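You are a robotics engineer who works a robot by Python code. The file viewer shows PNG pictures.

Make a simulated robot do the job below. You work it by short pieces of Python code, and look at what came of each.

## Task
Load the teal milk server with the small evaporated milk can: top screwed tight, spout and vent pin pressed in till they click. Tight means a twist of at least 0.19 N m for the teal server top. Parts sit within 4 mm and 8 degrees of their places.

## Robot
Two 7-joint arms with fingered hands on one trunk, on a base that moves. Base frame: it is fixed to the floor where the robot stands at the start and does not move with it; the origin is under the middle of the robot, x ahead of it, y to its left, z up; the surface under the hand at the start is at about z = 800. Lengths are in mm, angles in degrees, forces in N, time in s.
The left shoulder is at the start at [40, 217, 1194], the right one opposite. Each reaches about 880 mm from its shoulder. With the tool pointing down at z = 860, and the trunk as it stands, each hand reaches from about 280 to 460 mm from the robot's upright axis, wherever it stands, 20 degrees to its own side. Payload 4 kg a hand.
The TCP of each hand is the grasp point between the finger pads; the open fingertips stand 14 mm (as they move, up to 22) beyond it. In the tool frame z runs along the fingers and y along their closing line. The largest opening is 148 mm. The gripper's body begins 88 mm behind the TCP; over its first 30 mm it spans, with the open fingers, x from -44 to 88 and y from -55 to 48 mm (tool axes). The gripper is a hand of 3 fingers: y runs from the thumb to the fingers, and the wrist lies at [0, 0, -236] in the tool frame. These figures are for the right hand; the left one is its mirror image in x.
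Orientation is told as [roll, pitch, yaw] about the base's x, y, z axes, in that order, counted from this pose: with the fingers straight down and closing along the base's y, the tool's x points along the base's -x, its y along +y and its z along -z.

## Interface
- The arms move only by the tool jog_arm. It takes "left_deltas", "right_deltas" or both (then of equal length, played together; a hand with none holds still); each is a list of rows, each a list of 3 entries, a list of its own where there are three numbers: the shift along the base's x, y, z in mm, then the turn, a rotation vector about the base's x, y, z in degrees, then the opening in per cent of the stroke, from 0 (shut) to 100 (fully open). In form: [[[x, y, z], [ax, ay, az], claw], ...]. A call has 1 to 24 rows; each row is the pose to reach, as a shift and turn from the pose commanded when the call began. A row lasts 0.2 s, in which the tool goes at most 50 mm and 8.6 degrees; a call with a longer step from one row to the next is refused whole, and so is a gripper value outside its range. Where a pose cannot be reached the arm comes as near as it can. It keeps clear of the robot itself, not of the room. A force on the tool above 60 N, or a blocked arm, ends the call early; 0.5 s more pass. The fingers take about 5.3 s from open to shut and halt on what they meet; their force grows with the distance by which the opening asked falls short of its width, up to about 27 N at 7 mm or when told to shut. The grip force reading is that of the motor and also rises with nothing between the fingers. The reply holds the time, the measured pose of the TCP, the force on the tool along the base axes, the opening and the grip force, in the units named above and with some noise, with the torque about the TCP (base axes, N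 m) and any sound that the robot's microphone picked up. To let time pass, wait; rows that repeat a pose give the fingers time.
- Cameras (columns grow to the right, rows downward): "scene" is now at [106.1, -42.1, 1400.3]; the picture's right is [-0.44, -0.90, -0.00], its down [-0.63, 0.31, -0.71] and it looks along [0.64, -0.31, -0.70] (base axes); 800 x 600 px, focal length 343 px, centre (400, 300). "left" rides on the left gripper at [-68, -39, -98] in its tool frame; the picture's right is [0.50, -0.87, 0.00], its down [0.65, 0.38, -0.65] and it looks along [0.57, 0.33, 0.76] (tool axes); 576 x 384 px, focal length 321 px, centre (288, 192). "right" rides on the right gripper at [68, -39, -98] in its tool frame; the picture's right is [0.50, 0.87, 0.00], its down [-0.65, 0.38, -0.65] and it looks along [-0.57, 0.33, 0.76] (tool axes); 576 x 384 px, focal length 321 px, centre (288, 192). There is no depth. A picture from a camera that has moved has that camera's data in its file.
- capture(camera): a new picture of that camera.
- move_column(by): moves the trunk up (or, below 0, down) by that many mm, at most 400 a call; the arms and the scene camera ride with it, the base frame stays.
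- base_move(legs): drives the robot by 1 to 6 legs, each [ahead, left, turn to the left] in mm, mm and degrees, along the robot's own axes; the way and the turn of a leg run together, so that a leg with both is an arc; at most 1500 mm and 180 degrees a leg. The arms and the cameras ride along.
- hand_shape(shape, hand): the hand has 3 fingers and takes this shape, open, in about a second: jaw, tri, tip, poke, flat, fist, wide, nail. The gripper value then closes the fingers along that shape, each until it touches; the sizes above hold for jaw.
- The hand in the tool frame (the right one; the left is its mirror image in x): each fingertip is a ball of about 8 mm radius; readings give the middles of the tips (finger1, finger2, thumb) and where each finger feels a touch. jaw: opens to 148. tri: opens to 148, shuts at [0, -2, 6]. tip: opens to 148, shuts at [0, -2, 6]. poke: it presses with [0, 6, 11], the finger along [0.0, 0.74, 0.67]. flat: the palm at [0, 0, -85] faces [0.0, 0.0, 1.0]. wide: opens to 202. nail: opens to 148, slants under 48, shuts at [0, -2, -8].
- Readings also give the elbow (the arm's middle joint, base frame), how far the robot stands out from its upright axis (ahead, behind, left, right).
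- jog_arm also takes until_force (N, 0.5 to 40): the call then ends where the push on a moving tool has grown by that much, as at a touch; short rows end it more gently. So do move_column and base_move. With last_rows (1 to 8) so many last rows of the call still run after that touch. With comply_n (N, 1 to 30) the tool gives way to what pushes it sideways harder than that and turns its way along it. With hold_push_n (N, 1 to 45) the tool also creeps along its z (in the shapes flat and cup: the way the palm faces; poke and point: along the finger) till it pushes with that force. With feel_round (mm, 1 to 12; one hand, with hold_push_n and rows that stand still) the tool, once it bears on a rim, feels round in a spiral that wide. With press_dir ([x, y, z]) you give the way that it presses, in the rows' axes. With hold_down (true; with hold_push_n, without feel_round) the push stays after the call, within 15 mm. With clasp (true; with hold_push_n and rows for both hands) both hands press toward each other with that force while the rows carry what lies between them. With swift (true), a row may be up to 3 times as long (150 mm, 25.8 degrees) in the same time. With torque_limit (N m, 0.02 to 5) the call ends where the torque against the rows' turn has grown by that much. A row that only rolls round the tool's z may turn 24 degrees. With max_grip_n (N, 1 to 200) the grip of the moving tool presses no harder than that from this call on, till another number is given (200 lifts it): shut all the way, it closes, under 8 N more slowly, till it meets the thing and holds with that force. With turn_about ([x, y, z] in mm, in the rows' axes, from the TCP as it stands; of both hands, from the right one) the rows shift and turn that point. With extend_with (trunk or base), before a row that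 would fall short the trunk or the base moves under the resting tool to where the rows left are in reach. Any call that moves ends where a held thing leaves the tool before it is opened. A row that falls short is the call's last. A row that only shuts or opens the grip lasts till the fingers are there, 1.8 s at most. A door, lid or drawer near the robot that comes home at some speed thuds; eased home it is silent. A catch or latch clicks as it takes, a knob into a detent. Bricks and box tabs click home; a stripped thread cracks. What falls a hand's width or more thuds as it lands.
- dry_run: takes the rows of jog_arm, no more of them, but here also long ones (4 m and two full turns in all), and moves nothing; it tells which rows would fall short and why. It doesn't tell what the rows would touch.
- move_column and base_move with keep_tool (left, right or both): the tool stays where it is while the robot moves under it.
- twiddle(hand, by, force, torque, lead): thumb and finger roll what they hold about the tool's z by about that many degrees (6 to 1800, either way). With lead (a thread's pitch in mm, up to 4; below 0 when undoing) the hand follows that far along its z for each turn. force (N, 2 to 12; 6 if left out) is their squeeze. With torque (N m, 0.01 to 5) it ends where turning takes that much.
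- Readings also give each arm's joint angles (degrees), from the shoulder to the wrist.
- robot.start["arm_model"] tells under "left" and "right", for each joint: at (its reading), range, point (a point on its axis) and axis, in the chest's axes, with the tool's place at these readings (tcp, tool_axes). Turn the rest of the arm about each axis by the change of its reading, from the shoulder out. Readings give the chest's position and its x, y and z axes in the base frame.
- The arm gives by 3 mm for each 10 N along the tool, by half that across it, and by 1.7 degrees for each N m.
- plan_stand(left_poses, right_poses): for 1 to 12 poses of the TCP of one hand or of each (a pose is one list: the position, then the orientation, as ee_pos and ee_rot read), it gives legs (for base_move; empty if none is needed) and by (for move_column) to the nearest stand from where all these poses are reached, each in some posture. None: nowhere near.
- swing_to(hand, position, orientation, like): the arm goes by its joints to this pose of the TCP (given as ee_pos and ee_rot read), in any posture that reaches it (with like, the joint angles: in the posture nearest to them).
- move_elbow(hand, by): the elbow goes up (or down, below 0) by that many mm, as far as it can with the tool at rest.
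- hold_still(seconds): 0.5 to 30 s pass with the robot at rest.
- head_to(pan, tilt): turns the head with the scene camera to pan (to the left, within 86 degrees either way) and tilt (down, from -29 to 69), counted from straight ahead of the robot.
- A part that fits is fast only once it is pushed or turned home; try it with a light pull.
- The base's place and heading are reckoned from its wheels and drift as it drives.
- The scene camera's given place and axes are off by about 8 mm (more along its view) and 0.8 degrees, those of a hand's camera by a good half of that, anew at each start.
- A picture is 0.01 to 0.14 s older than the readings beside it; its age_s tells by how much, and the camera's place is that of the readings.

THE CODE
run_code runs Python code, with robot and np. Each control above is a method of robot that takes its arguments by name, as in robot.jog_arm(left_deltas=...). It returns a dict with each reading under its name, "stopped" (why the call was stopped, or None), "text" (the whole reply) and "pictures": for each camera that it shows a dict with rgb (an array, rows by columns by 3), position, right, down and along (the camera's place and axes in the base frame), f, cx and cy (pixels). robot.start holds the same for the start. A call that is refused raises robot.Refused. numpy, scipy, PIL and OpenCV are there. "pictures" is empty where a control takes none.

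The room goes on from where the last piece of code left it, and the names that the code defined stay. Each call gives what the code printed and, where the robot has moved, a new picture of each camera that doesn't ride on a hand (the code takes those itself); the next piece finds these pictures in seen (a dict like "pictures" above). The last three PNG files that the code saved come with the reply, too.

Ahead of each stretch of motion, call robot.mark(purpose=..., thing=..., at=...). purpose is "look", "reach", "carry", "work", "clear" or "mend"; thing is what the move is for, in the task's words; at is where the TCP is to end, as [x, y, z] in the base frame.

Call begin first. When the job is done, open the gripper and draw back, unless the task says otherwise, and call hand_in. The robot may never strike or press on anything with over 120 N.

Request:
begin()

```text
The code runs in /workdir/runs/start0.
time: 0.0
left_ee_pos: [495.9, -76.3, 1062.3]
left_ee_rot: [0.0, 0.1, 0.1]
left_contact_force: [0.4, 1.5, 0.1]
left_moment: [0.0, 0.0, 0.0]
left_gripper_width: 147.5
left_gripper_force: 0.1
left_shape: jaw
left_fingertips: [[-70.2, 41.3, 6.7], [70.7, 41.1, 5.4], [-0.4, -82.2, 6.3]]
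left_joint angles: [104.7, 0.1, -92.1, 76.0, -111.7, 111.6, -50.5]
left_elbow: [395.0, 185.0, 1288.7]
right_ee_pos: [354.2, -391.6, 1067.4]
right_ee_rot: [0.2, 0.0, 0.0]
right_contact_force: [0.3, 0.4, 0.0]
right_moment: [-0.02, -0.02, 0.01]
right_gripper_width: 148.0
right_gripper_force: 0.1
right_shape: jaw
right_fingertips: [[70.7, 41.1, 6.2], [-70.7, 40.5, 6.2], [0.0, -81.9, 4.9]]
right_joint angles: [-11.7, 128.0, 6.0, 122.4, -82.2, 76.4, 100.3]
right_elbow: [116.3, -501.4, 1411.9]
trunk travel left (down, up): [-365.0, 141.0]
robot x, y, heading: [1.5, -0.1, 0.0]
stands out: [590.0, 276.0, 276.0, 586.0]
chest position: [5.4, -2.3, 1193.0]
chest axes: [[1.0, 0.0, -0.004], [0.0, 1.0, 0.002], [0.004, -0.002, 1.0]]
head pan, tilt: [-26.0, 44.1]
at 0 s; pictures: scene
```

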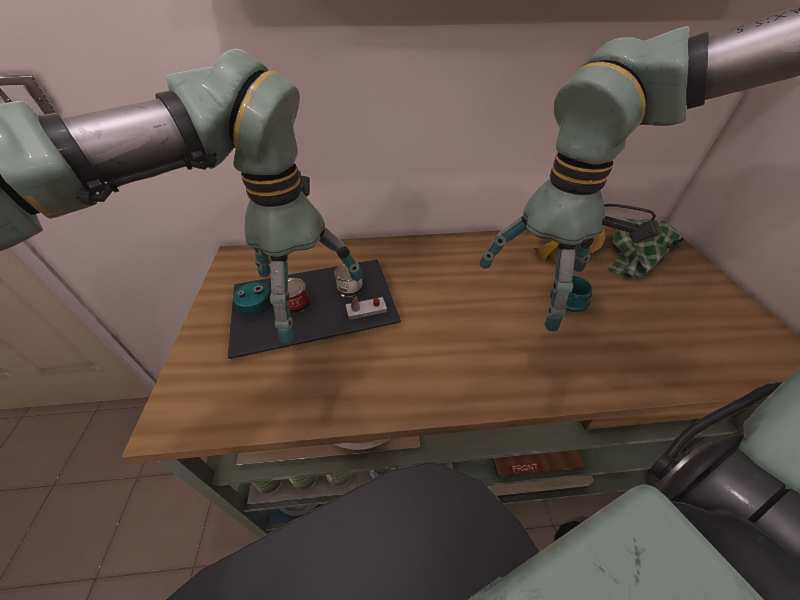

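```python
from PIL import Image
import os, json
print(robot.start.keys())
print(robot.start['arm_model'])
P={}
for c in ['scene','left','right']:
    r=robot.capture(camera=c)
    p=r['pictures'][c]; P[c]=p
    print(c,{k:v for k,v in p.items() if k!='rgb'})
    im=Image.fromarray(p['rgb'])
    if c=='scene':
        im.crop((200,220,440,380)).resize((1440,960),Image.LANCZOS).save('s.png')
    else:
        im.resize((1152,768),Image.LANCZOS).save(c+'.png')
```

```text
dict_keys(['stopped', 'text', 'time', 'left_ee_pos', 'left_ee_rot', 'left_contact_force', 'left_moment', 'left_gripper_width', 'left_gripper_force', 'left_shape', 'left_fingertips', 'left_joint angles', 'left_elbow', 'right_ee_pos', 'right_ee_rot', 'right_contact_force', 'right_moment', 'right_gripper_width', 'right_gripper_force', 'right_shape', 'right_fingertips', 'right_joint angles', 'right_elbow', 'trunk travel left (down, up)', 'robot x, y, heading', 'stands out', 'chest position', 'chest axes', 'head pan, tilt', 'pictures', 'arm_model'])
{'left': {'at': [104.69, 0.14, -92.12, 75.98, -111.73, 111.55, -50.55], 'range': [[-66.0, 170.0], [-23.0, 147.0], [-147.0, 147.0], [2.0, 144.0], [-164.0, 164.0], [-164.0, 164.0], [-172.0, 172.0]], 'point': [[35.2, 148.9, 0.7], [35.2, 219.0, 0.5], [141.1, 219.3, 28.7], [388.5, 190.0, 93.6], [438.4, 111.2, 104.0], [484.8, -71.8, 109.7], [485.2, -72.0, 54.7]], 'axis': [[0.0, -1.0, 0.002], [-0.2575, 0.002, 0.9663], [-0.9663, -0.0029, -0.2575], [0.2572, 0.0351, -0.9657], [-0.2455, 0.9689, -0.0302], [0.5466, 0.6704, 0.5019], [-0.0071, 0.0032, 1.0]], 'slides': [False, False, False, False, False, False, False], 'tcp': [486.5, -72.5, -126.0], 'tool_axes': [[-1.0, -0.0002, -0.0071], [-0.0002, 1.0, -0.0032], [0.0071, -0.0032, -1.0]]}, 'right': {'at': [-11.66, 128.01, 5.96, 122.39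, -82.16, 76.36, 100.31], 'range': [[-66.0, 170.0], [-23.0, 147.0], [-147.0, 147.0], [2.0, 144.0], [-164.0, 164.0], [-164.0, 164.0], [-172.0, 172.0]], 'point': [[35.2, -144.0, 1.3], [35.2, -214.1, 1.4], [48.6, -300.3, 67.7], [109.6, -499.5, 218.9], [197.2, -476.2, 194.8], [343.0, -386.4, 114.9], [343.3, -386.6, 59.9]], 'axis': [[0.0, -1.0, 0.002], [-0.9802, 0.0004, 0.1981], [0.122, -0.7866, 0.6052], [0.0535, 0.6141, 0.7874], [0.7715, 0.4752, -0.423], [-0.1516, 0.8508, -0.5032], [0.0067, -0.0024, -1.0]], 'slides': [False, False, False, False, False, False, False], 'tcp': [344.5, -387.0, -120.8], 'tool_axes': [[-1.0, 0.0, -0.0067], [0.0, 1.0, -0.0024], [0.0067, -0.0024, -1.0]]}}
scene {'position': array([ 106.1,  -42.1, 1400.3]), 'right': array([-4.378e-01, -8.991e-01, -1.000e-04]), 'down': array([-0.6288,  0.3062, -0.7148]), 'along': array([ 0.6427, -0.3129, -0.6994]), 'f': 343.0, 'cx': 400.0, 'cy': 300.0, 'age_s': 0.035}
left {'position': array([ 561.9, -116.4, 1160.3]), 'right': array([-5.003e-01, -8.658e-01,  6.000e-04]), 'down': array([-0.6547,  0.3788,  0.6542]), 'along': array([-0.5666,  0.3269, -0.7564]), 'f': 320.8, 'cx': 288.0, 'cy': 192.0, 'age_s': 0.05}
right {'position': array([ 285. , -430.5, 1164.8]), 'right': array([-0.5003,  0.8658,  0.0022]), 'down': array([0.6558, 0.3773, 0.6538]), 'along': array([ 0.5653,  0.3286, -0.7566]), 'f': 320.8, 'cx': 288.0, 'cy': 192.0, 'age_s': 0.029}
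at 0 s; pictures: s.png, left.png, right.png
```

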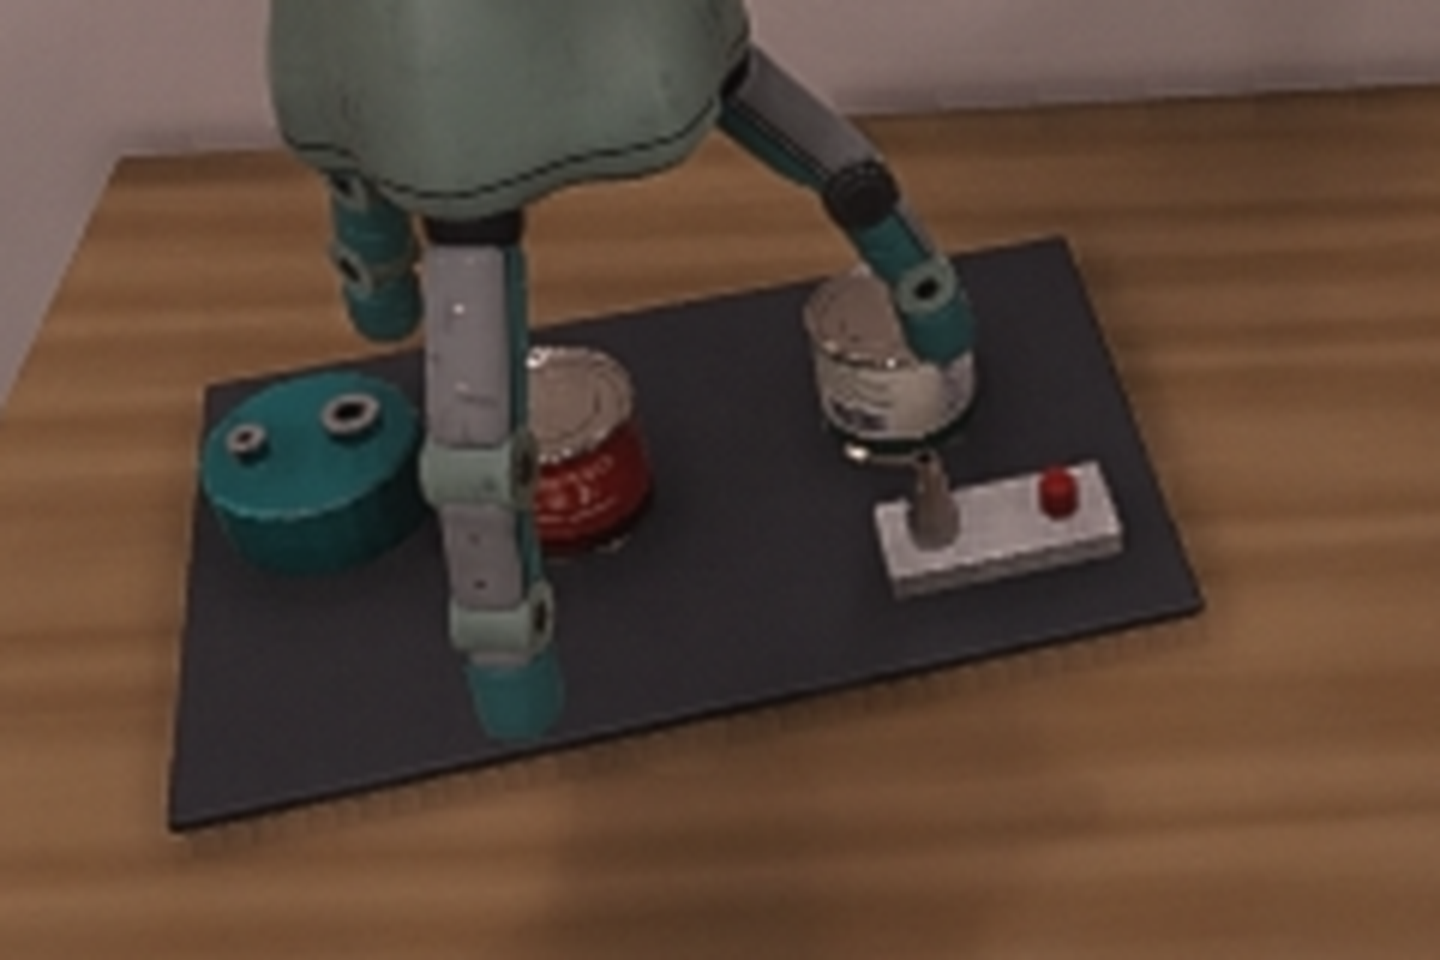

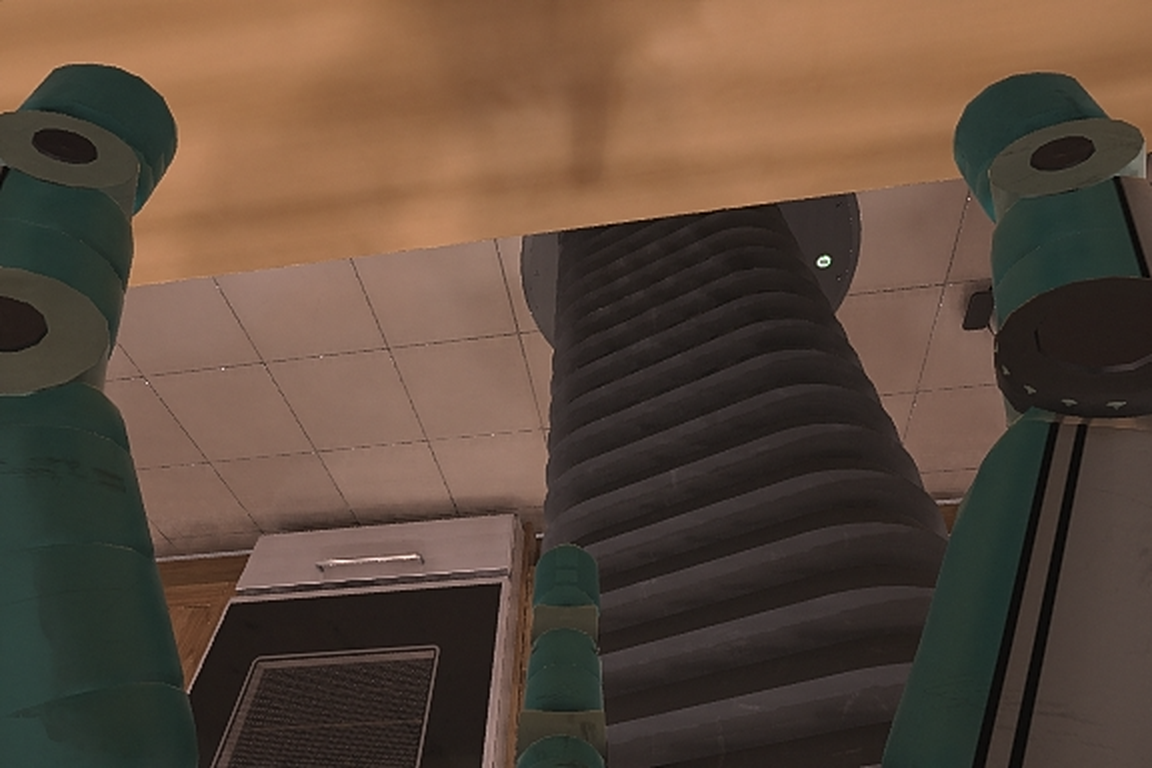

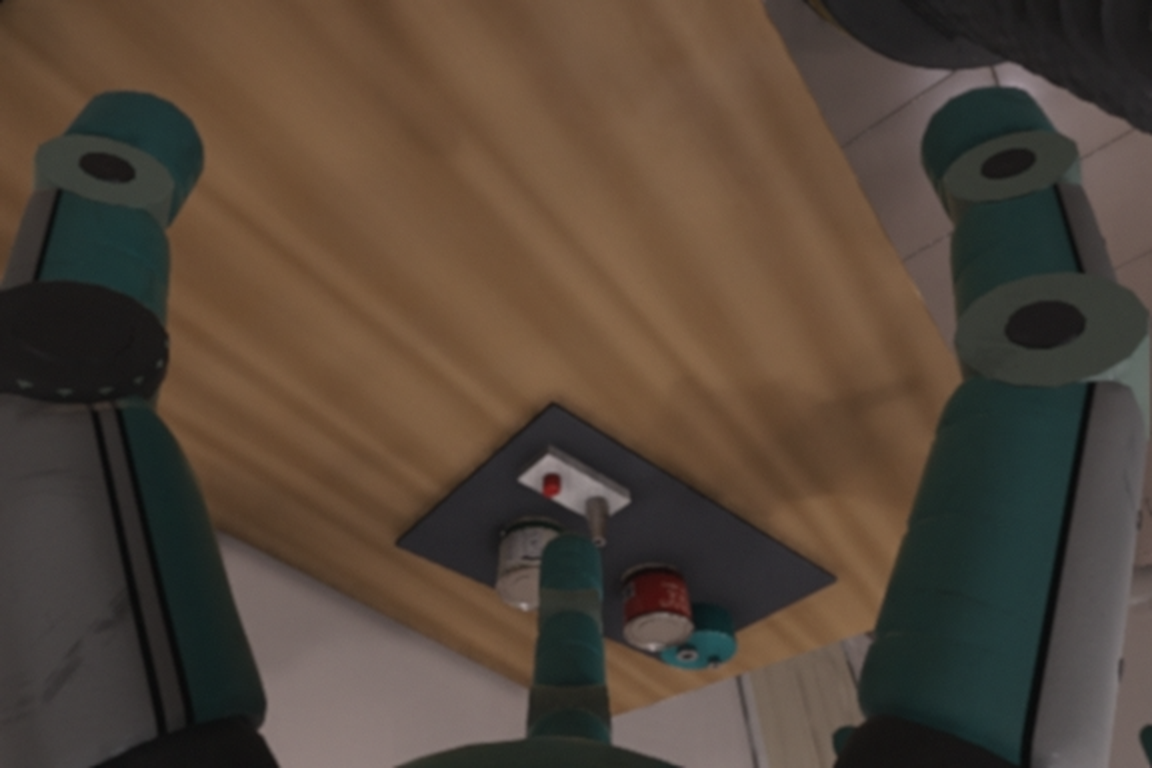

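```python
import cv2
def cap(c,n=1):
    ims=[]
    for i in range(n):
        p=robot.capture(camera=c)['pictures'][c]; ims.append(p['rgb'].astype(float))
    p=dict(p); p['rgb']=np.clip(np.mean(ims,0),0,255).astype(np.uint8); return p
def ray(p,u,v):
    d=p['along']+p['right']*(u-p['cx'])/p['f']+p['down']*(v-p['cy'])/p['f']; return d/np.linalg.norm(d)
def atz(p,u,v,z):
    d=ray(p,u,v); return p['position']+d*(z-p['position'][2])/d[2]
def proj(p,X):
    d=np.asarray(X,float)-p['position']; w=d@p['along']
    return np.stack([p['cx']+p['f']*(d@p['right'])/w,p['cy']+p['f']*(d@p['down'])/w],-1)
def tri(obs):
    A=np.zeros((3,3));b=np.zeros(3)
    for p,u,v in obs:
        d=ray(p,u,v);M=np.eye(3)-np.outer(d,d);A+=M;b+=M@p['position']
    X=np.linalg.solve(A,b)
    return X,[np.round(proj(p,X)-[u,v],1) for p,u,v in obs]
def zoom(p,box,s,name,gain=1.0,grid=0):
    im=Image.fromarray(np.clip(p['rgb']*gain,0,255).astype(np.uint8)).crop(box)
    im=im.resize((int(im.width*s),int(im.height*s)),Image.BICUBIC); im.save(name)
np.set_printoptions(precision=1,suppress=True)
S0=cap('scene',8); R0=cap('right',8)
zoom(S0,(270,250,400,330),10,'a.png',1.5)
zoom(S0,(510,200,700,340),7,'b.png',1.5)
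zoom(R0,(230,210,390,345),8,'c.png',1.5)
for n,(u,v) in dict(matFR=(400,321),matFL=(228.5,358),matBR=(377,260),matBL=(234.5,284),tabFL=(122,458),tabBL=(220,246),tabBR=(672,224),tabF=(700,402),cup=(576,301)).items():
    print(n,atz(S0,u,v,800))
print(tri([(S0,400.3,320.7),(R0,276.5,202)]))
print(tri([(S0,228.5,357.3),(R0,417.5,289.5)]))
print(tri([(S0,377,259.7),(R0,198.5,272)]))
print('pin',tri([(S0,376.3,300),(R0,275.5,245)]))
print('spout',tri([(S0,354.2,296.5),(R0,299.5,270.5)]))
print('hole',tri([(S0,258.3,288.7),(R0,343.7,327.7)]))
```

```text
matFR [ 594.2 -279.7  800. ]
matFL [658.9  95.8 800. ]
matBR [ 832.4 -323.1  800. ]
matBL [902.2  54.  800. ]
tabFL [519.2 282.9 800. ]
tabBL [1099.9   71.2  800. ]
tabBR [  588.5 -1255.5   800. ]
tabF [ 154.  -705.7  800. ]
cup [ 462.3 -703.9  800. ]
(array([ 585.9, -278. ,  804.3]), [array([0.6, 1.7]), array([-1. ,  2.5])])
(array([660.8,  96.2, 796.3]), [array([0.3, 1.1]), array([-0.5,  1.1])])
(array([ 823.3, -319.7,  802.4]), [array([0.2, 1.7]), array([-1.4,  2.3])])
pin (array([ 648.6, -245. ,  830.4]), [array([0.4, 1.8]), array([-1.1,  2.4])])
spout (array([ 657. , -195. ,  856.2]), [array([0.4, 1.6]), array([-1. ,  2.2])])
hole (array([794.9,  -1.9, 844.9]), [array([0.2, 1.3]), array([-0.6,  1.5])])
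at 0 s; pictures: a.png, b.png, c.png
```

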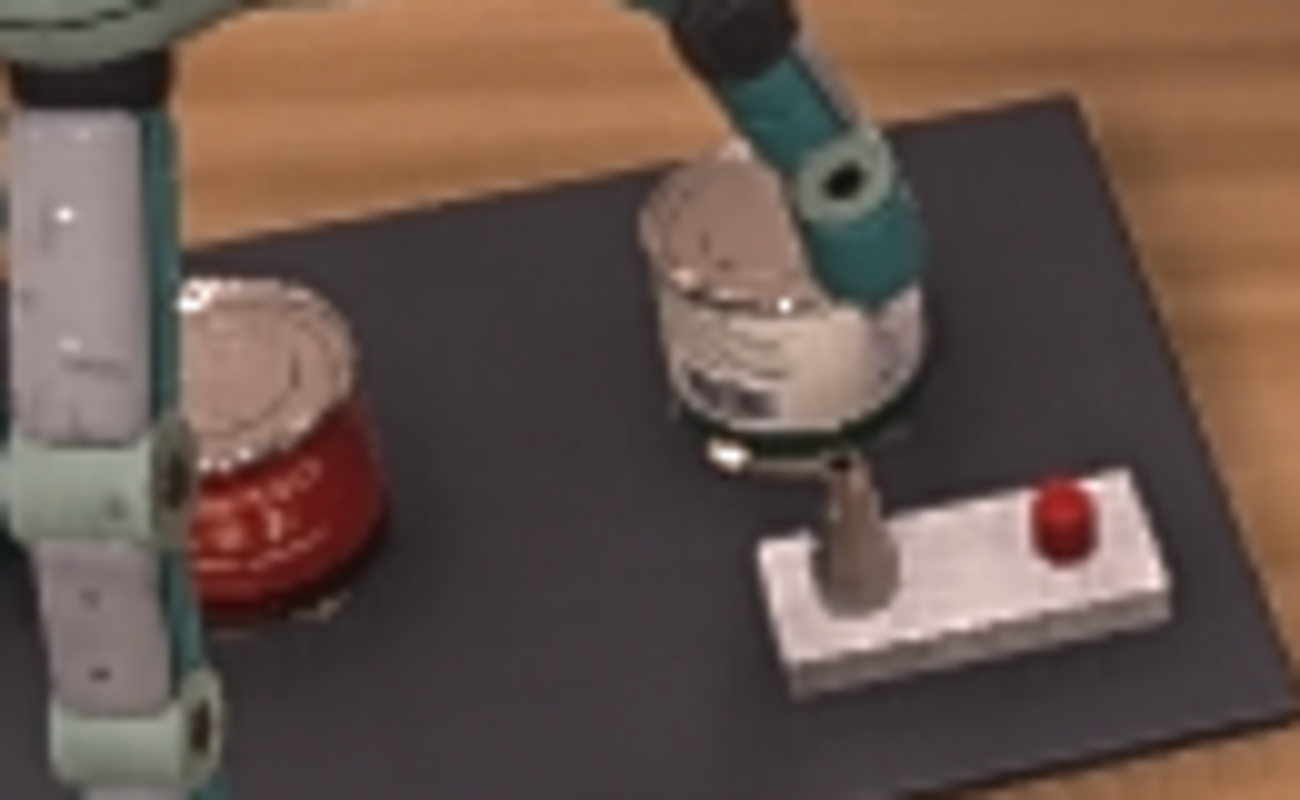

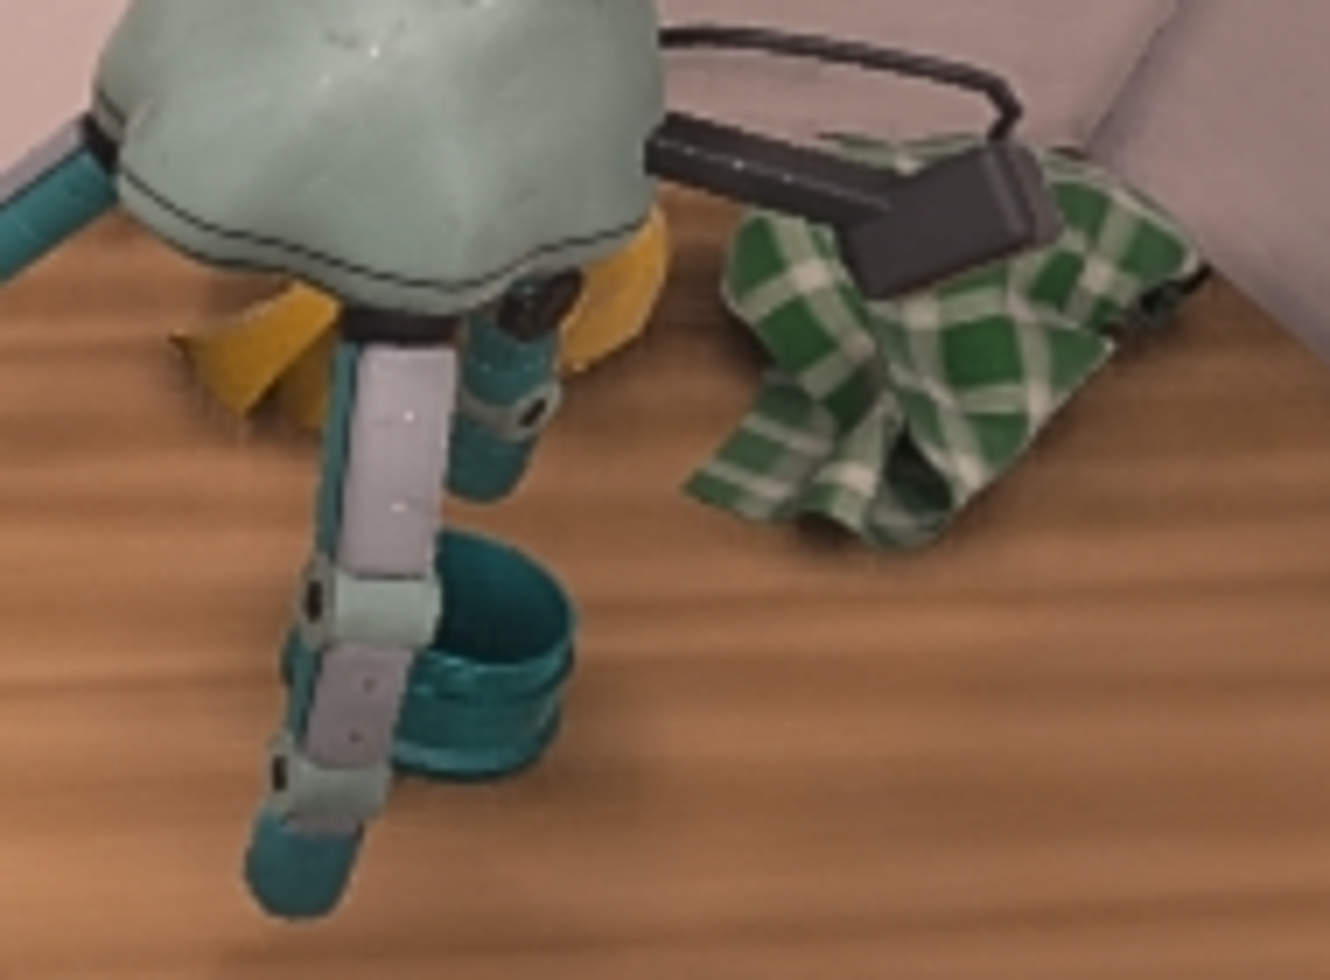

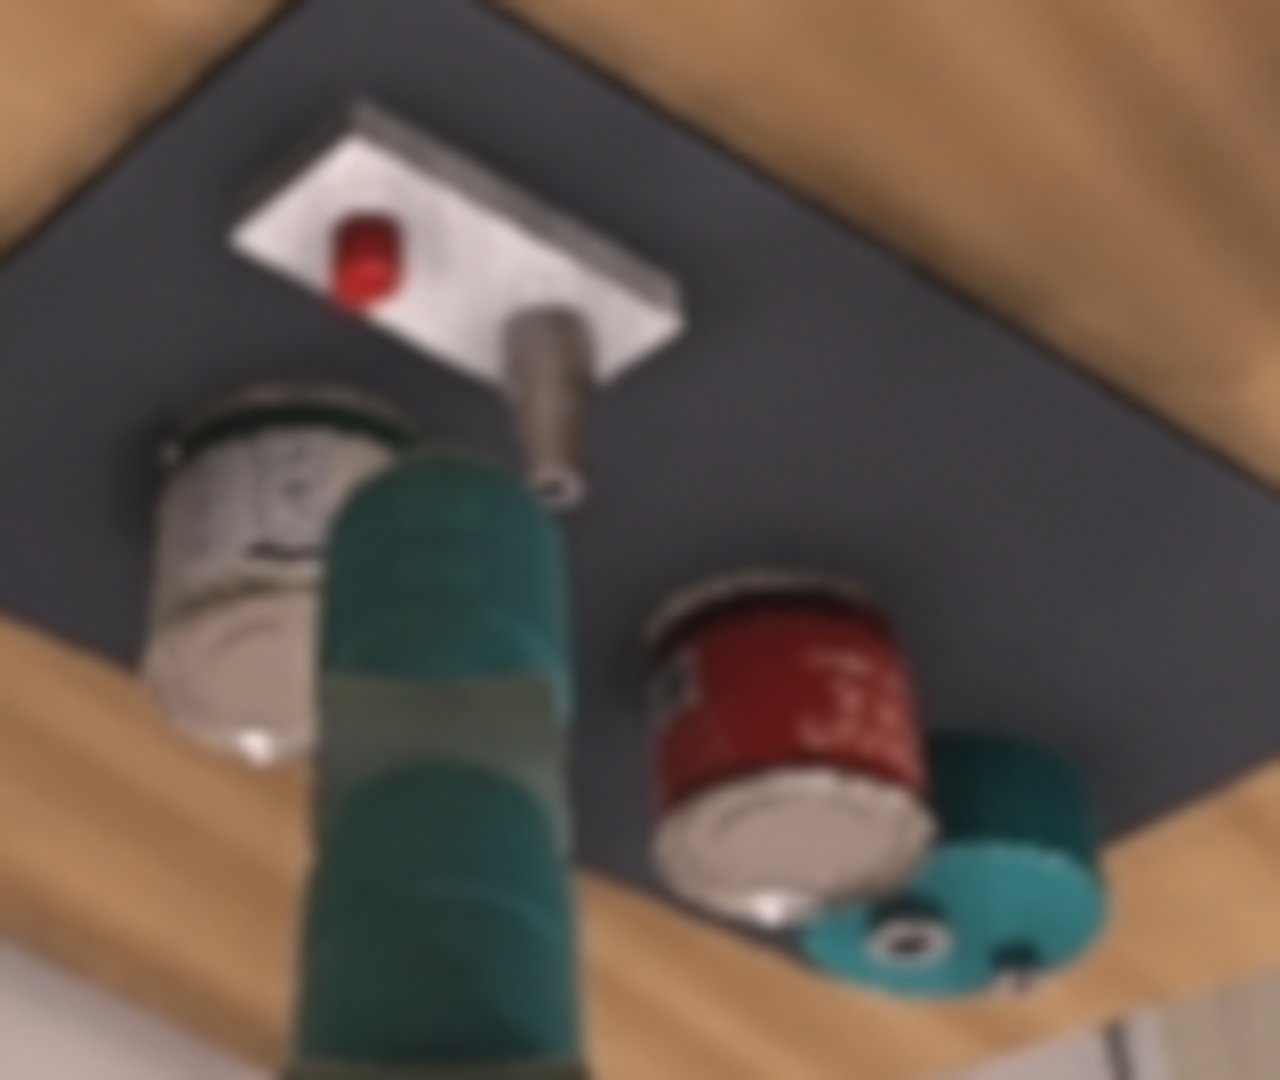

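```python
from scipy.spatial.transform import Rotation as Rot
from scipy.optimize import least_squares
AM=robot.start['arm_model']
Rdown=np.diag([-1.,1,-1])
def rpy2R(rpy): return Rot.from_euler('xyz',rpy,degrees=True).as_matrix()@Rdown
def R2rpy(R): return Rot.from_matrix(R@Rdown.T).as_euler('xyz',degrees=True)
def fk(h,q,cp=np.zeros(3),cR=np.eye(3)):
    m=AM[h];R=np.eye(3);t=np.zeros(3);pts=[]
    for i in range(7):
        a=np.array(m['axis'][i]);a=a/np.linalg.norm(a);p=np.array(m['point'][i])
        pts.append(cp+cR@(R@p+t))
        Ri=cv2.Rodrigues(a*np.radians(q[i]-m['at'][i]))[0]
        t=R@(p-Ri@p)+t;R=R@Ri
    return cp+cR@(R@np.array(m['tcp'])+t), cR@R@np.array(m['tool_axes']).T, np.array(pts)
st=robot.start
cp=np.array(st['chest position']);cR=np.array(st['chest axes']).T
for h in ['left','right']:
    p,R,pts=fk(h,st[h+'_joint angles'],cp,cR);print(p,R2rpy(R));print(pts)
def ik(h,pos,R,q0,cp,cR,w=0.02):
    rg=np.array(AM[h]['range']);q0=np.clip(q0,rg[:,0]+3.1,rg[:,1]-3.1)
    def f(q):
        p,Rq,_=fk(h,q,cp,cR)
        return np.r_[p-pos,300*Rot.from_matrix(Rq@R.T).as_rotvec(),w*(q-q0)]
    s=least_squares(f,q0,bounds=(rg[:,0]+3,rg[:,1]-3))
    return s.x,np.linalg.norm(s.fun[:6])
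L0=cap('left',4)
print('cabinet floor',atz(L0,262,257,0),atz(L0,80,276,0),atz(L0,470,250,0),'wheel',atz(L0,488,155,0))
print('base edge',atz(L0,261,130,200),atz(L0,430,110,200))
print('table edge',atz(L0,66,143,800),atz(L0,480,89,800), atz(R0,382,2,800),atz(R0,475,172,800))
U=np.array([.938,-.346,0]);V=np.array([.346,.938,0])
for X in [atz(L0,66,143,800),atz(L0,480,89,800), atz(R0,382,2,800),atz(R0,475,172,800),atz(S0,122,456,800),atz(S0,700,400,800)]: print(X@U,X@V)
zoom(S0,(100,380,700,600),2.4,'a.png',1.8)
```

```text
[ 490.8  -74.8 1065. ] [-0.1 -0.1  0. ]
[[  40.6  146.6 1193.9]
 [  40.6  216.7 1193.8]
 [ 146.6  216.9 1221.6]
 [ 394.2  187.3 1285.5]
 [ 444.1  108.4 1295.5]
 [ 490.3  -74.7 1300.7]
 [ 490.4  -74.8 1245.7]]
[ 349.4 -389.  1069.9] [-0.  -0.1  0. ]
[[  40.6 -146.3 1193.9]
 [  40.6 -216.4 1193.8]
 [  54.3 -302.7 1259.9]
 [ 116.  -502.3 1410.4]
 [ 203.5 -478.9 1386. ]
 [ 348.9 -388.8 1305.6]
 [ 349.  -388.9 1250.6]]
cabinet floor [-663.1  764.8    0. ] [-257.8 1840.5    0. ] [-1200.6  -290.7     0. ] wheel [-558.7 -474.4    0. ]
base edge [129.  238.8 200. ] [ -83.6 -275.7  200. ]
table edge [511.3 248.7 800. ] [ 317.3 -233.1  800. ] [ 294.7 -316.   800. ] [391.7 -59.4 800. ]
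393.51908353553665 410.19645922301856
378.2898258449102 -108.85618273953591
385.7312397698508 -194.44718230164943
387.94913521504344 79.7758266183332
392.6550134708425 446.59487465774464
392.5792898030277 -611.7102139535689
at 0 s; pictures: a.png
```

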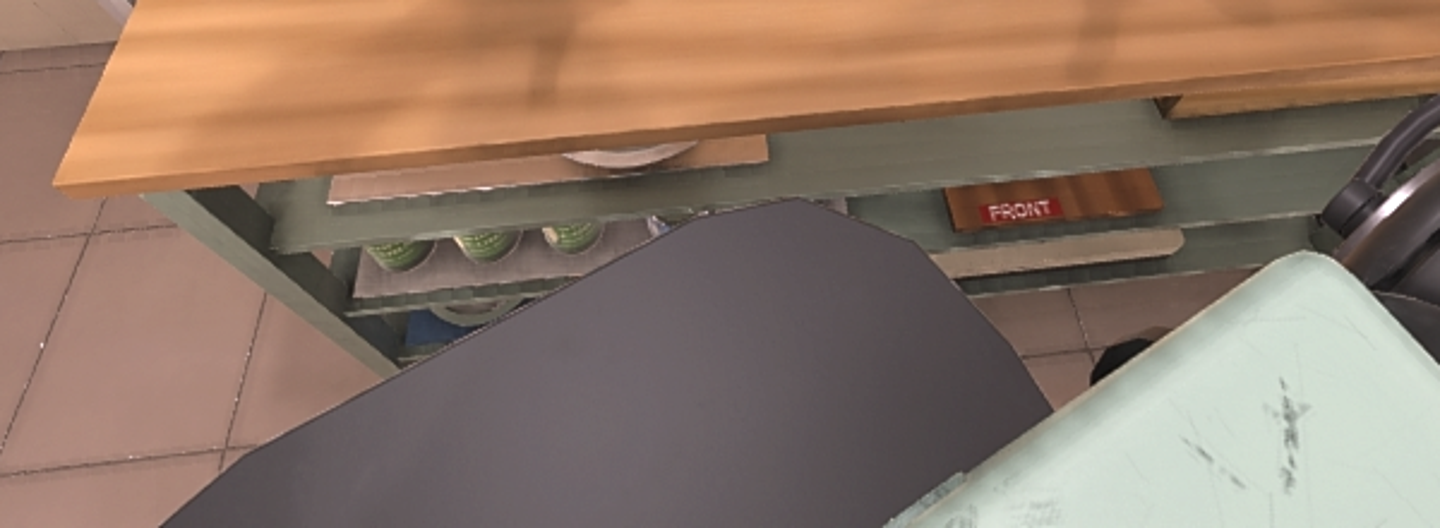

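```python
def chest(u,v,th,z):
    b=u*U+v*V; hd=-20.3+th; Rz=Rot.from_euler('z',hd,degrees=True).as_matrix()
    return b+Rz@np.array([4,-2,0])+[0,0,z],Rz,b,hd
for (u,v,th,z) in [(95,-220,-35,1193),(95,-210,-40,1193),(95,-210,-40,1120)]:
    c,Rz,b,hd=chest(u,v,th,z); print('stand',b,hd)
    q=np.array(st['left_joint angles'])
    for n,pos,yaw in [('keep',[496,-76,1062],0),('can+',[735,-225,960],-100),('can',[735,-225,860],-100),('srv+',[447,-665,960],-140),('srv',[447,-665,860],-140),('top+',[795,10,950],-60),('top',[795,10,830],-60),('spout',[657,-195,835],-100)]:
        q,e=ik('left',np.array(pos,float),rpy2R([0,0,yaw]),q,c,Rz)
        print(n,q,round(e,1),fk('left',q,c,Rz)[2][3])
r=robot.plan_stand(left_poses=[[735,-225,860,0,0,-100],[447,-665,860,0,0,-140],[795,10,830,0,0,-60],[657,-195,835,0,0,-100]])
print(r['text'])
```

```text
stand [  13.  -239.2    0. ] -55.3
keep [  90.4  119.2  -65.1  135.6 -123.9  137.9  -67.9] 0.0 [ 398.6  168.4 1203.7]
can+ [  96.1   81.7  -97.    82.3 -124.   108.6 -169. ] 0.1 [ 554.   -11.9 1198.2]
can [  82.1   79.5  -99.3   79.5 -113.8   87.  -160.3] 0.0 [ 558.1  -23.8 1175.2]
srv+ [  94.8   18.5  -99.7   68.6 -114.2  101.6 -156.9] 0.0 [ 488.1 -389.5 1219.4]
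srv [  84.6   17.4 -100.    65.4 -117.4   92.6 -153.9] 0.0 [ 482.4 -394.3 1155.7]
top+ [  88.8   93.6  -90.8   53.6 -123.3  107.4 -168.9] 0.0 [ 519.2   54.6 1192.3]
top [  68.1   87.3 -101.9   46.4  -88.1   77.4 -162.4] 0.0 [ 536.    25.  1169.7]
spout [  73.8   88.8  -96.9  100.5 -117.6   79.9 -144.8] 0.0 [ 533.3   31.  1179. ]
stand [  16.5 -229.8    0. ] -60.3
keep [  89.7  126.8  -64.2  137.2 -122.1  136.6  -67.9] 0.0 [ 394.9  167.8 1206.2]
can+ [ -12.6  101.5   -2.5   85.9 -104.3   90.7 -161.2] 0.1 [ 557.7  -17.5 1256.5]
can [ -41.9  101.6    9.5   83.1  -94.8   69.5 -154.4] 0.0 [ 571.1  -44.1 1231.9]
srv+ [ -63.   144.    51.1   97.4  -89.2   67.3 -137.9] 89.7 [ 535.1 -305.6 1318. ]
srv [ -63.   144.    38.7  102.9  -87.4   48.7 -130. ] 129.5 [ 538.2 -303.5 1312.7]
top+ [  -3.5  111.   -56.1   57.4  -52.6   71.5 -169. ] 0.0 [ 539.9   -2.8 1299.2]
top [  -4.5   95.6  -49.4   50.8  -63.3   65.5 -163.5] 0.0 [ 552.2    7.1 1204.2]
spout [  -3.8  100.8  -33.9  103.3 -103.    59.9 -136.5] 0.0 [ 552.8   -1.4 1243.3]
stand [  16.5 -229.8    0. ] -60.3
keep [  78.4  125.3  -44.3  130.3 -118.8  146.6  -75. ] 0.0 [ 401.9  158.8 1179.2]
can+ [  -6.   105.8   -1.6   84.3 -105.1  101.5 -167.2] 0.0 [ 549.7  -16.6 1215.2]
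can [ -18.4   98.3    2.7   85.7 -107.1   89.5 -160.1] 0.0 [ 560.7  -16.9 1162.2]
srv+ [ -63.   144.    61.3   92.8  -93.    82.5 -144.1] 74.1 [ 532.8 -306.3 1249.8]
srv [ -63.   144.    47.6   99.   -88.3   62.  -135.7] 98.4 [ 536.  -305.1 1243.5]
top+ [  11.4  113.1  -52.2   55.8  -73.5   88.2 -169. ] 0.1 [ 521.4   20.4 1242.3]
top [  13.3  102.9  -60.1   56.3  -70.2   73.2 -162.6] 0.0 [ 539.4   21.8 1178.2]
spout [  12.2  106.4  -40.5  106.8 -100.4   70.  -142.2] 0.0 [ 535.7   16.5 1207.3]
legs: [[75.0, -75.0, 0.0], [0.0, 0.0, -90.0]]
by: -100.0
at 0 s; pictures: scene
```

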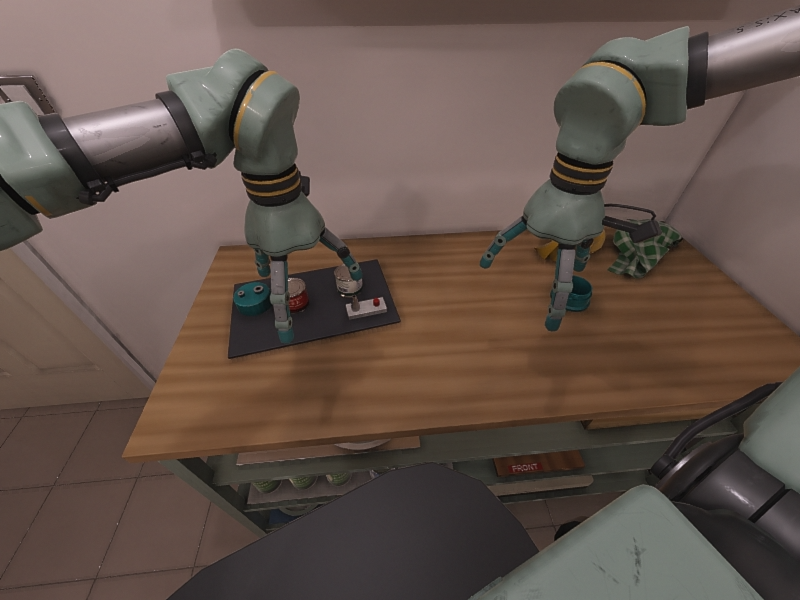

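```python
robot.mark(purpose='look',thing='teal milk server',at=[496,-76,1062])
r=robot.head_to(pan=-72,tilt=44)
S1=cap('scene',6); print({k:v for k,v in S1.items() if k!='rgb'})
uv=proj(S1,[450,-670,830]);print(uv)
zoom(S1,(int(uv[0])-60,int(uv[1])-45,int(uv[0])+60,int(uv[1])+45),10,'a.png',1.6)
```

```text
{'position': array([  53.5,  -88.2, 1400.7]), 'right': array([-1. , -0.3,  0. ]), 'down': array([-0.2,  0.7, -0.7]), 'along': array([ 0.2, -0.7, -0.7]), 'f': 343.0, 'cx': 400.0, 'cy': 300.0, 'age_s': 0.035}
[323.2 276.2]
at 2 s; pictures: scene, a.png
```

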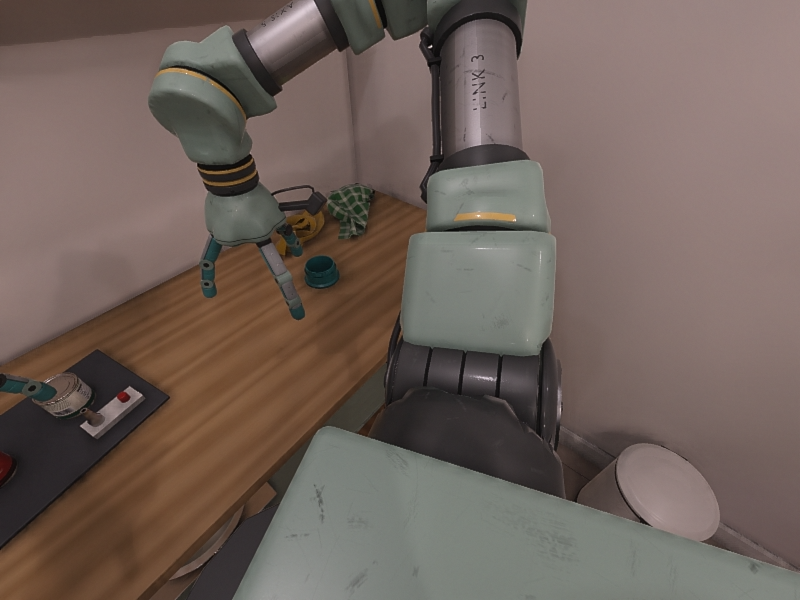

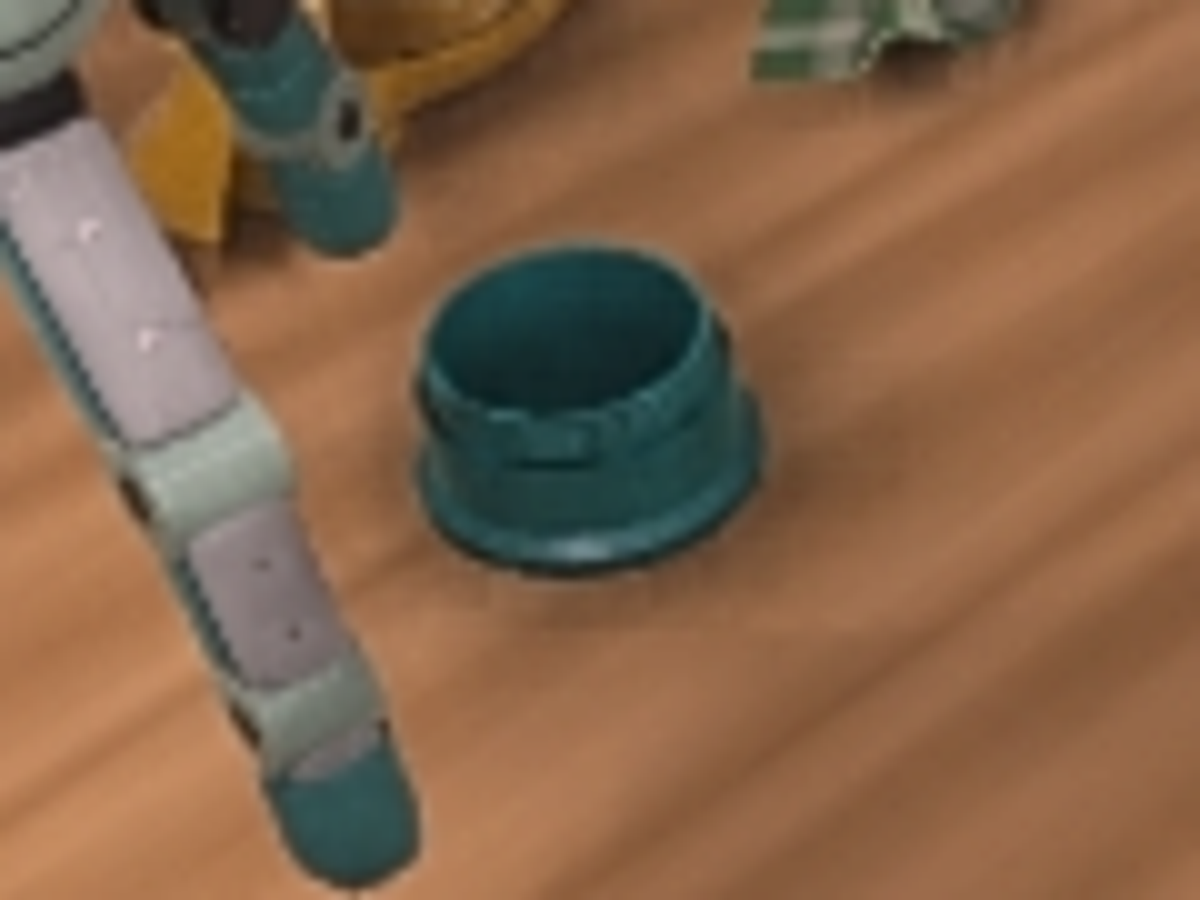

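```python
print(atz(S1,580,458,0)@V, atz(S1,400,201,800)@V)
np.set_printoptions(precision=2,suppress=True)
robot.mark(purpose='reach',thing='small evaporated milk can',at=[735,-225,860])
r=robot.base_move(legs=[[132,-204,-58]])
print(r['text'])
r=robot.head_to(pan=38,tilt=46)
S2=cap('scene',8); L1=cap('left',3)
uv=proj(S2,[730,-130,830]);print(uv)
zoom(S2,(int(uv[0])-100,int(uv[1])-60,int(uv[0])+100,int(uv[1])+60),7,'a.png',1.6)
uv=proj(S2,[450,-670,830]);print(uv)
zoom(S2,(int(uv[0])-60,int(uv[1])-45,int(uv[0])+60,int(uv[1])+45),10,'b.png',1.6)
```

```text
-937.920398538132 -950.9525209024009
time: 4.7
left_ee_pos: [205.9, -693.6, 1062.1]
left_ee_rot: [0.0, 0.1, -59.0]
left_contact_force: [0.4, 0.9, 0.6]
left_moment: [0.01, 0.03, 0.01]
left_gripper_width: 147.5
left_gripper_force: 0.1
left_shape: jaw
left_fingertips: [[-70.2, 41.3, 6.7], [70.7, 41.1, 5.4], [-0.4, -82.2, 6.3]]
left_joint angles: [104.7, 0.2, -92.2, 76.0, -111.7, 111.6, -50.7]
left_elbow: [378.7, -474.1, 1287.0]
right_ee_pos: [-137.4, -733.8, 1068.6]
right_ee_rot: [0.1, 0.1, -59.0]
right_contact_force: [0.7, 0.5, 0.3]
right_moment: [-0.02, 0.01, 0.0]
right_gripper_width: 148.0
right_gripper_force: 0.1
right_shape: jaw
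right_fingertips: [[70.7, 41.1, 6.2], [-70.7, 40.5, 6.2], [0.0, -81.9, 4.9]]
right_joint angles: [-11.8, 128.1, 6.1, 122.3, -82.0, 76.3, 100.3]
right_elbow: [-356.5, -587.8, 1413.2]
trunk travel left (down, up): [-365.0, 141.0]
robot x, y, heading: [14.3, -230.5, -59.0]
stands out: [590.0, 276.0, 276.0, 585.0]
chest position: [16.2, -235.5, 1193.1]
chest axes: [[0.5151, -0.8571, -0.0036], [0.8571, 0.5151, 0.0011], [0.0009, -0.0037, 1.0]]
head pan, tilt: [-71.9, 43.9]
[238.02 306.84]
[513.05 330.02]
at 7 s; pictures: scene, a.png, b.png
```

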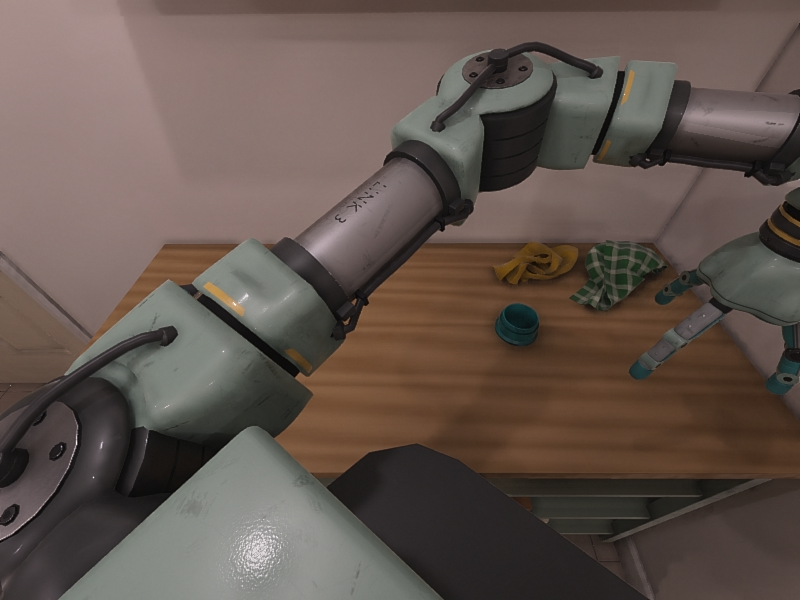

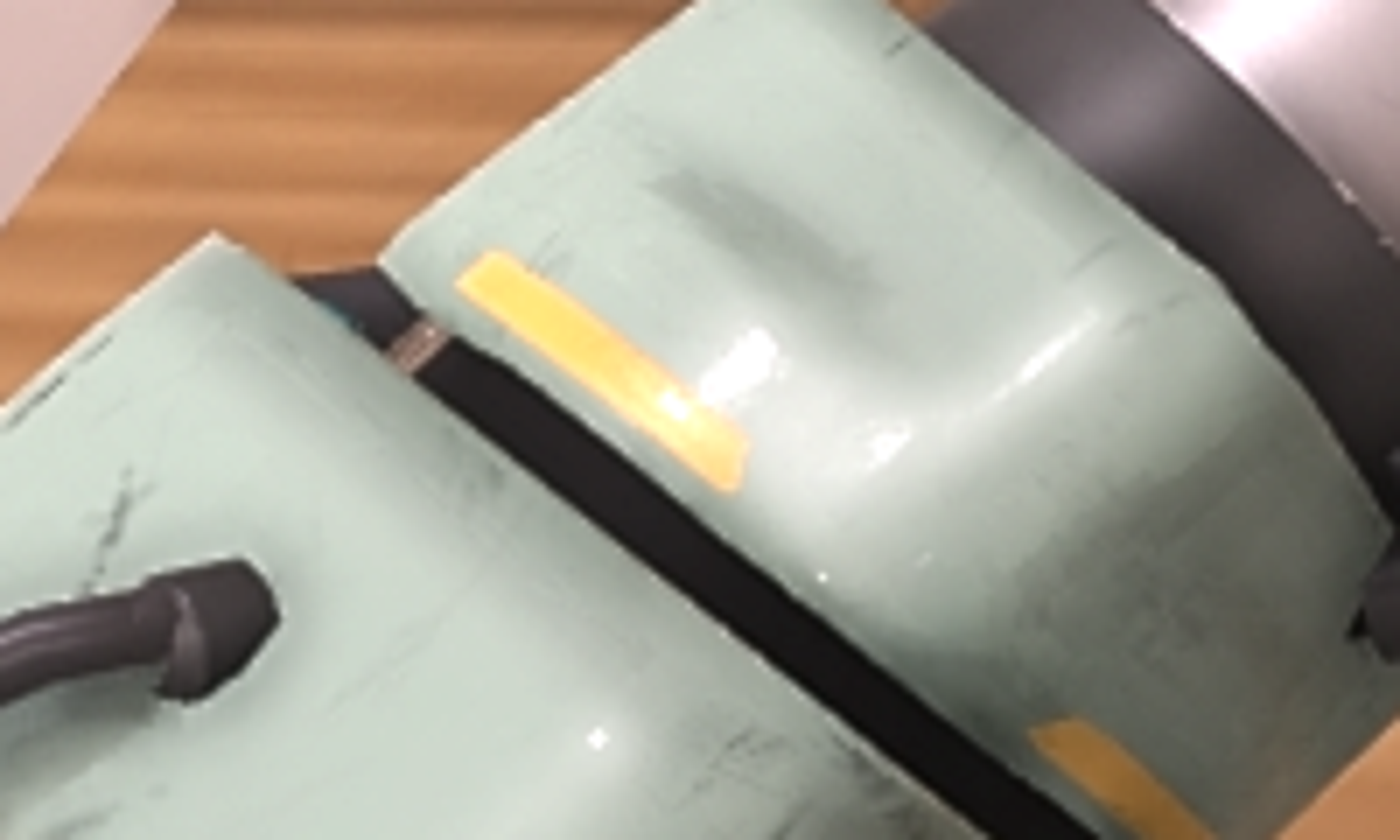

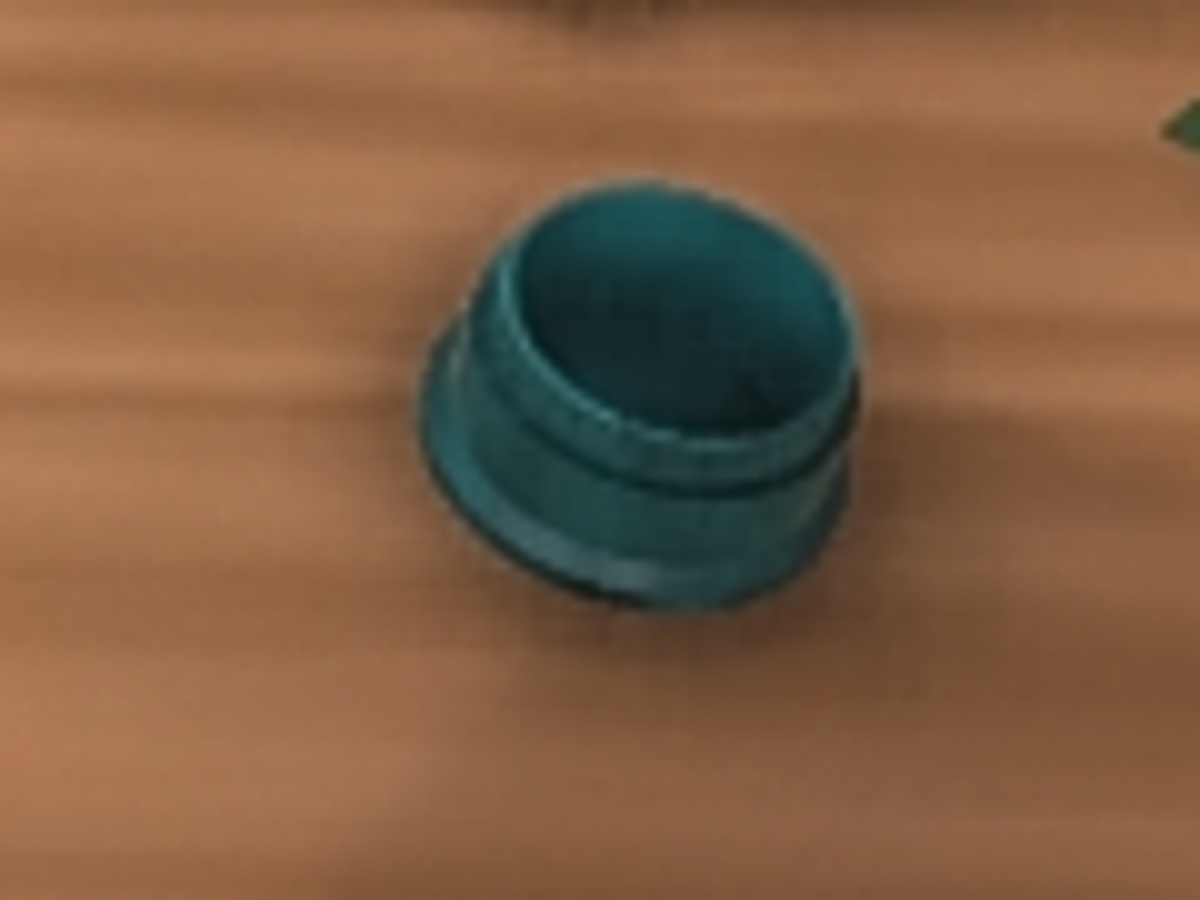

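```python
from scipy.spatial.transform import Slerp
from scipy.interpolate import CubicSpline, PchipInterpolator
def state(): 
    r=robot.capture(camera='left'); return r
print(state().keys())
LAST=r
def pose(h,r=None):
    r=r or LAST
    return np.array(r[h+'_ee_pos'],float),rpy2R(r[h+'_ee_rot'])
def brief(r,h='left'):
    print('t',r['time'],'stop',r['stopped'])
    for k in ['_ee_pos','_ee_rot','_contact_force','_moment','_gripper_width','_gripper_force','_fingertips','_joint angles','_elbow']: print(' ',h+k,r[h+k])
    for l in r['text'].split('\n'):
        if not any(l.startswith(a+b) for a in ['left','right'] for b in ['_ee_','_contact_force:','_moment:','_gripper_width','_gripper_force','_shape','_fingertips:','_joint','_elbow']) and not any(l.startswith(a) for a in ['time','robot x','stands','chest axes','head pan']): print('  |',l)
CL={'left':100.,'right':100.}
def rows_path(h,wps,step=38,rstep=7,n=None,ease=True):
    """wps: list of (pos, rpy, claw); smooth path from the present pose"""
    p0,R0_=pose(h)
    Ps=[p0]+[np.array(w[0],float) for w in wps]
    Rs=Rot.from_matrix(np.array([R0_]+[rpy2R(w[1]) if np.ndim(w[1])==1 else w[1] for w in wps]))
    Cs=[CL[h]]+[w[2] for w in wps]
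    d=[max(np.linalg.norm(Ps[i+1]-Ps[i])/step,np.degrees((Rs[i+1]*Rs[i].inv()).magnitude())/rstep,1e-3) for i in range(len(wps))]
    s=np.r_[0,np.cumsum(d)]
    n=n or max(1,int(np.ceil(s[-1]+(1 if ease else 0))))
    w=np.ones(n)
    if ease and n>=3: w[0]=w[-1]=0.5
    t=np.clip(np.cumsum(w)/w.sum()*s[-1],0,s[-1])
    PP=PchipInterpolator(s,np.array(Ps))(t);RR=Slerp(s,Rs)(t);CC=np.interp(t,s,Cs)
    return [[(PP[i]-p0).round(2).tolist(),np.degrees((RR[i]*Rs[0].inv()).as_rotvec()).round(2).tolist(),float(round(CC[i],2))] for i in range(n)]
def jog(h,rows,**k):
    global LAST
    LAST=robot.jog_arm(**{h+'_deltas':rows},**k); CL[h]=rows[-1][2]; return LAST
def dry(h,rows):
    r=robot.dry_run(**{h+'_deltas':rows}); print('dry:',r['text']); return r
def circ(c,r,n=72):
    a=np.linspace(0,2*np.pi,n,endpoint=False); return np.array(c,float)+r*np.c_[np.cos(a),np.sin(a),0*a]
def fitcirc(p,pts,z):
    X=np.array([atz(p,u,v,z) for u,v in pts])[:,:2]
    s=least_squares(lambda c:np.linalg.norm(X-c[:2],axis=1)-c[2],np.r_[X.mean(0),30]); return s.x,s.fun
o=np.array([453,285])
fl=[o+np.array(a)/10 for a in [(420,410),(445,490),(520,565),(600,600),(690,610),(780,580),(840,510)]]
print(fitcirc(S2,fl,802))
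rim=[o+np.array(a)/10 for a in [(640,178),(540,210),(502,280),(540,375),(620,428),(710,447),(810,420),(860,345),(820,255),(730,195)]]
for z in [840,845,850,855]: print(z,fitcirc(S2,rim,z)[0])
rows=rows_path('left',[([350,-645,965],[0,0,-125],90)]); print(len(rows)); dry('left',rows)
```

```text
dict_keys(['stopped', 'text', 'taken', 'pictures'])
(array([ 466.34, -695.71,   45.37]), array([-0.02, -0.3 ,  0.27,  0.29,  0.16, -0.87,  0.48]))
840 [ 471.36 -701.04   37.99]
845 [ 468.1  -697.32   37.65]
850 [ 464.84 -693.6    37.31]
855 [ 461.59 -689.88   36.97]
11
dry: every row is in reach
left fingertips at the last pose, as now bent (base frame): [[344.0, -725.0, 960.0], [425.0, -608.0, 960.0], [284.0, -596.0, 960.0]]
at 7 s; pictures: scene
```

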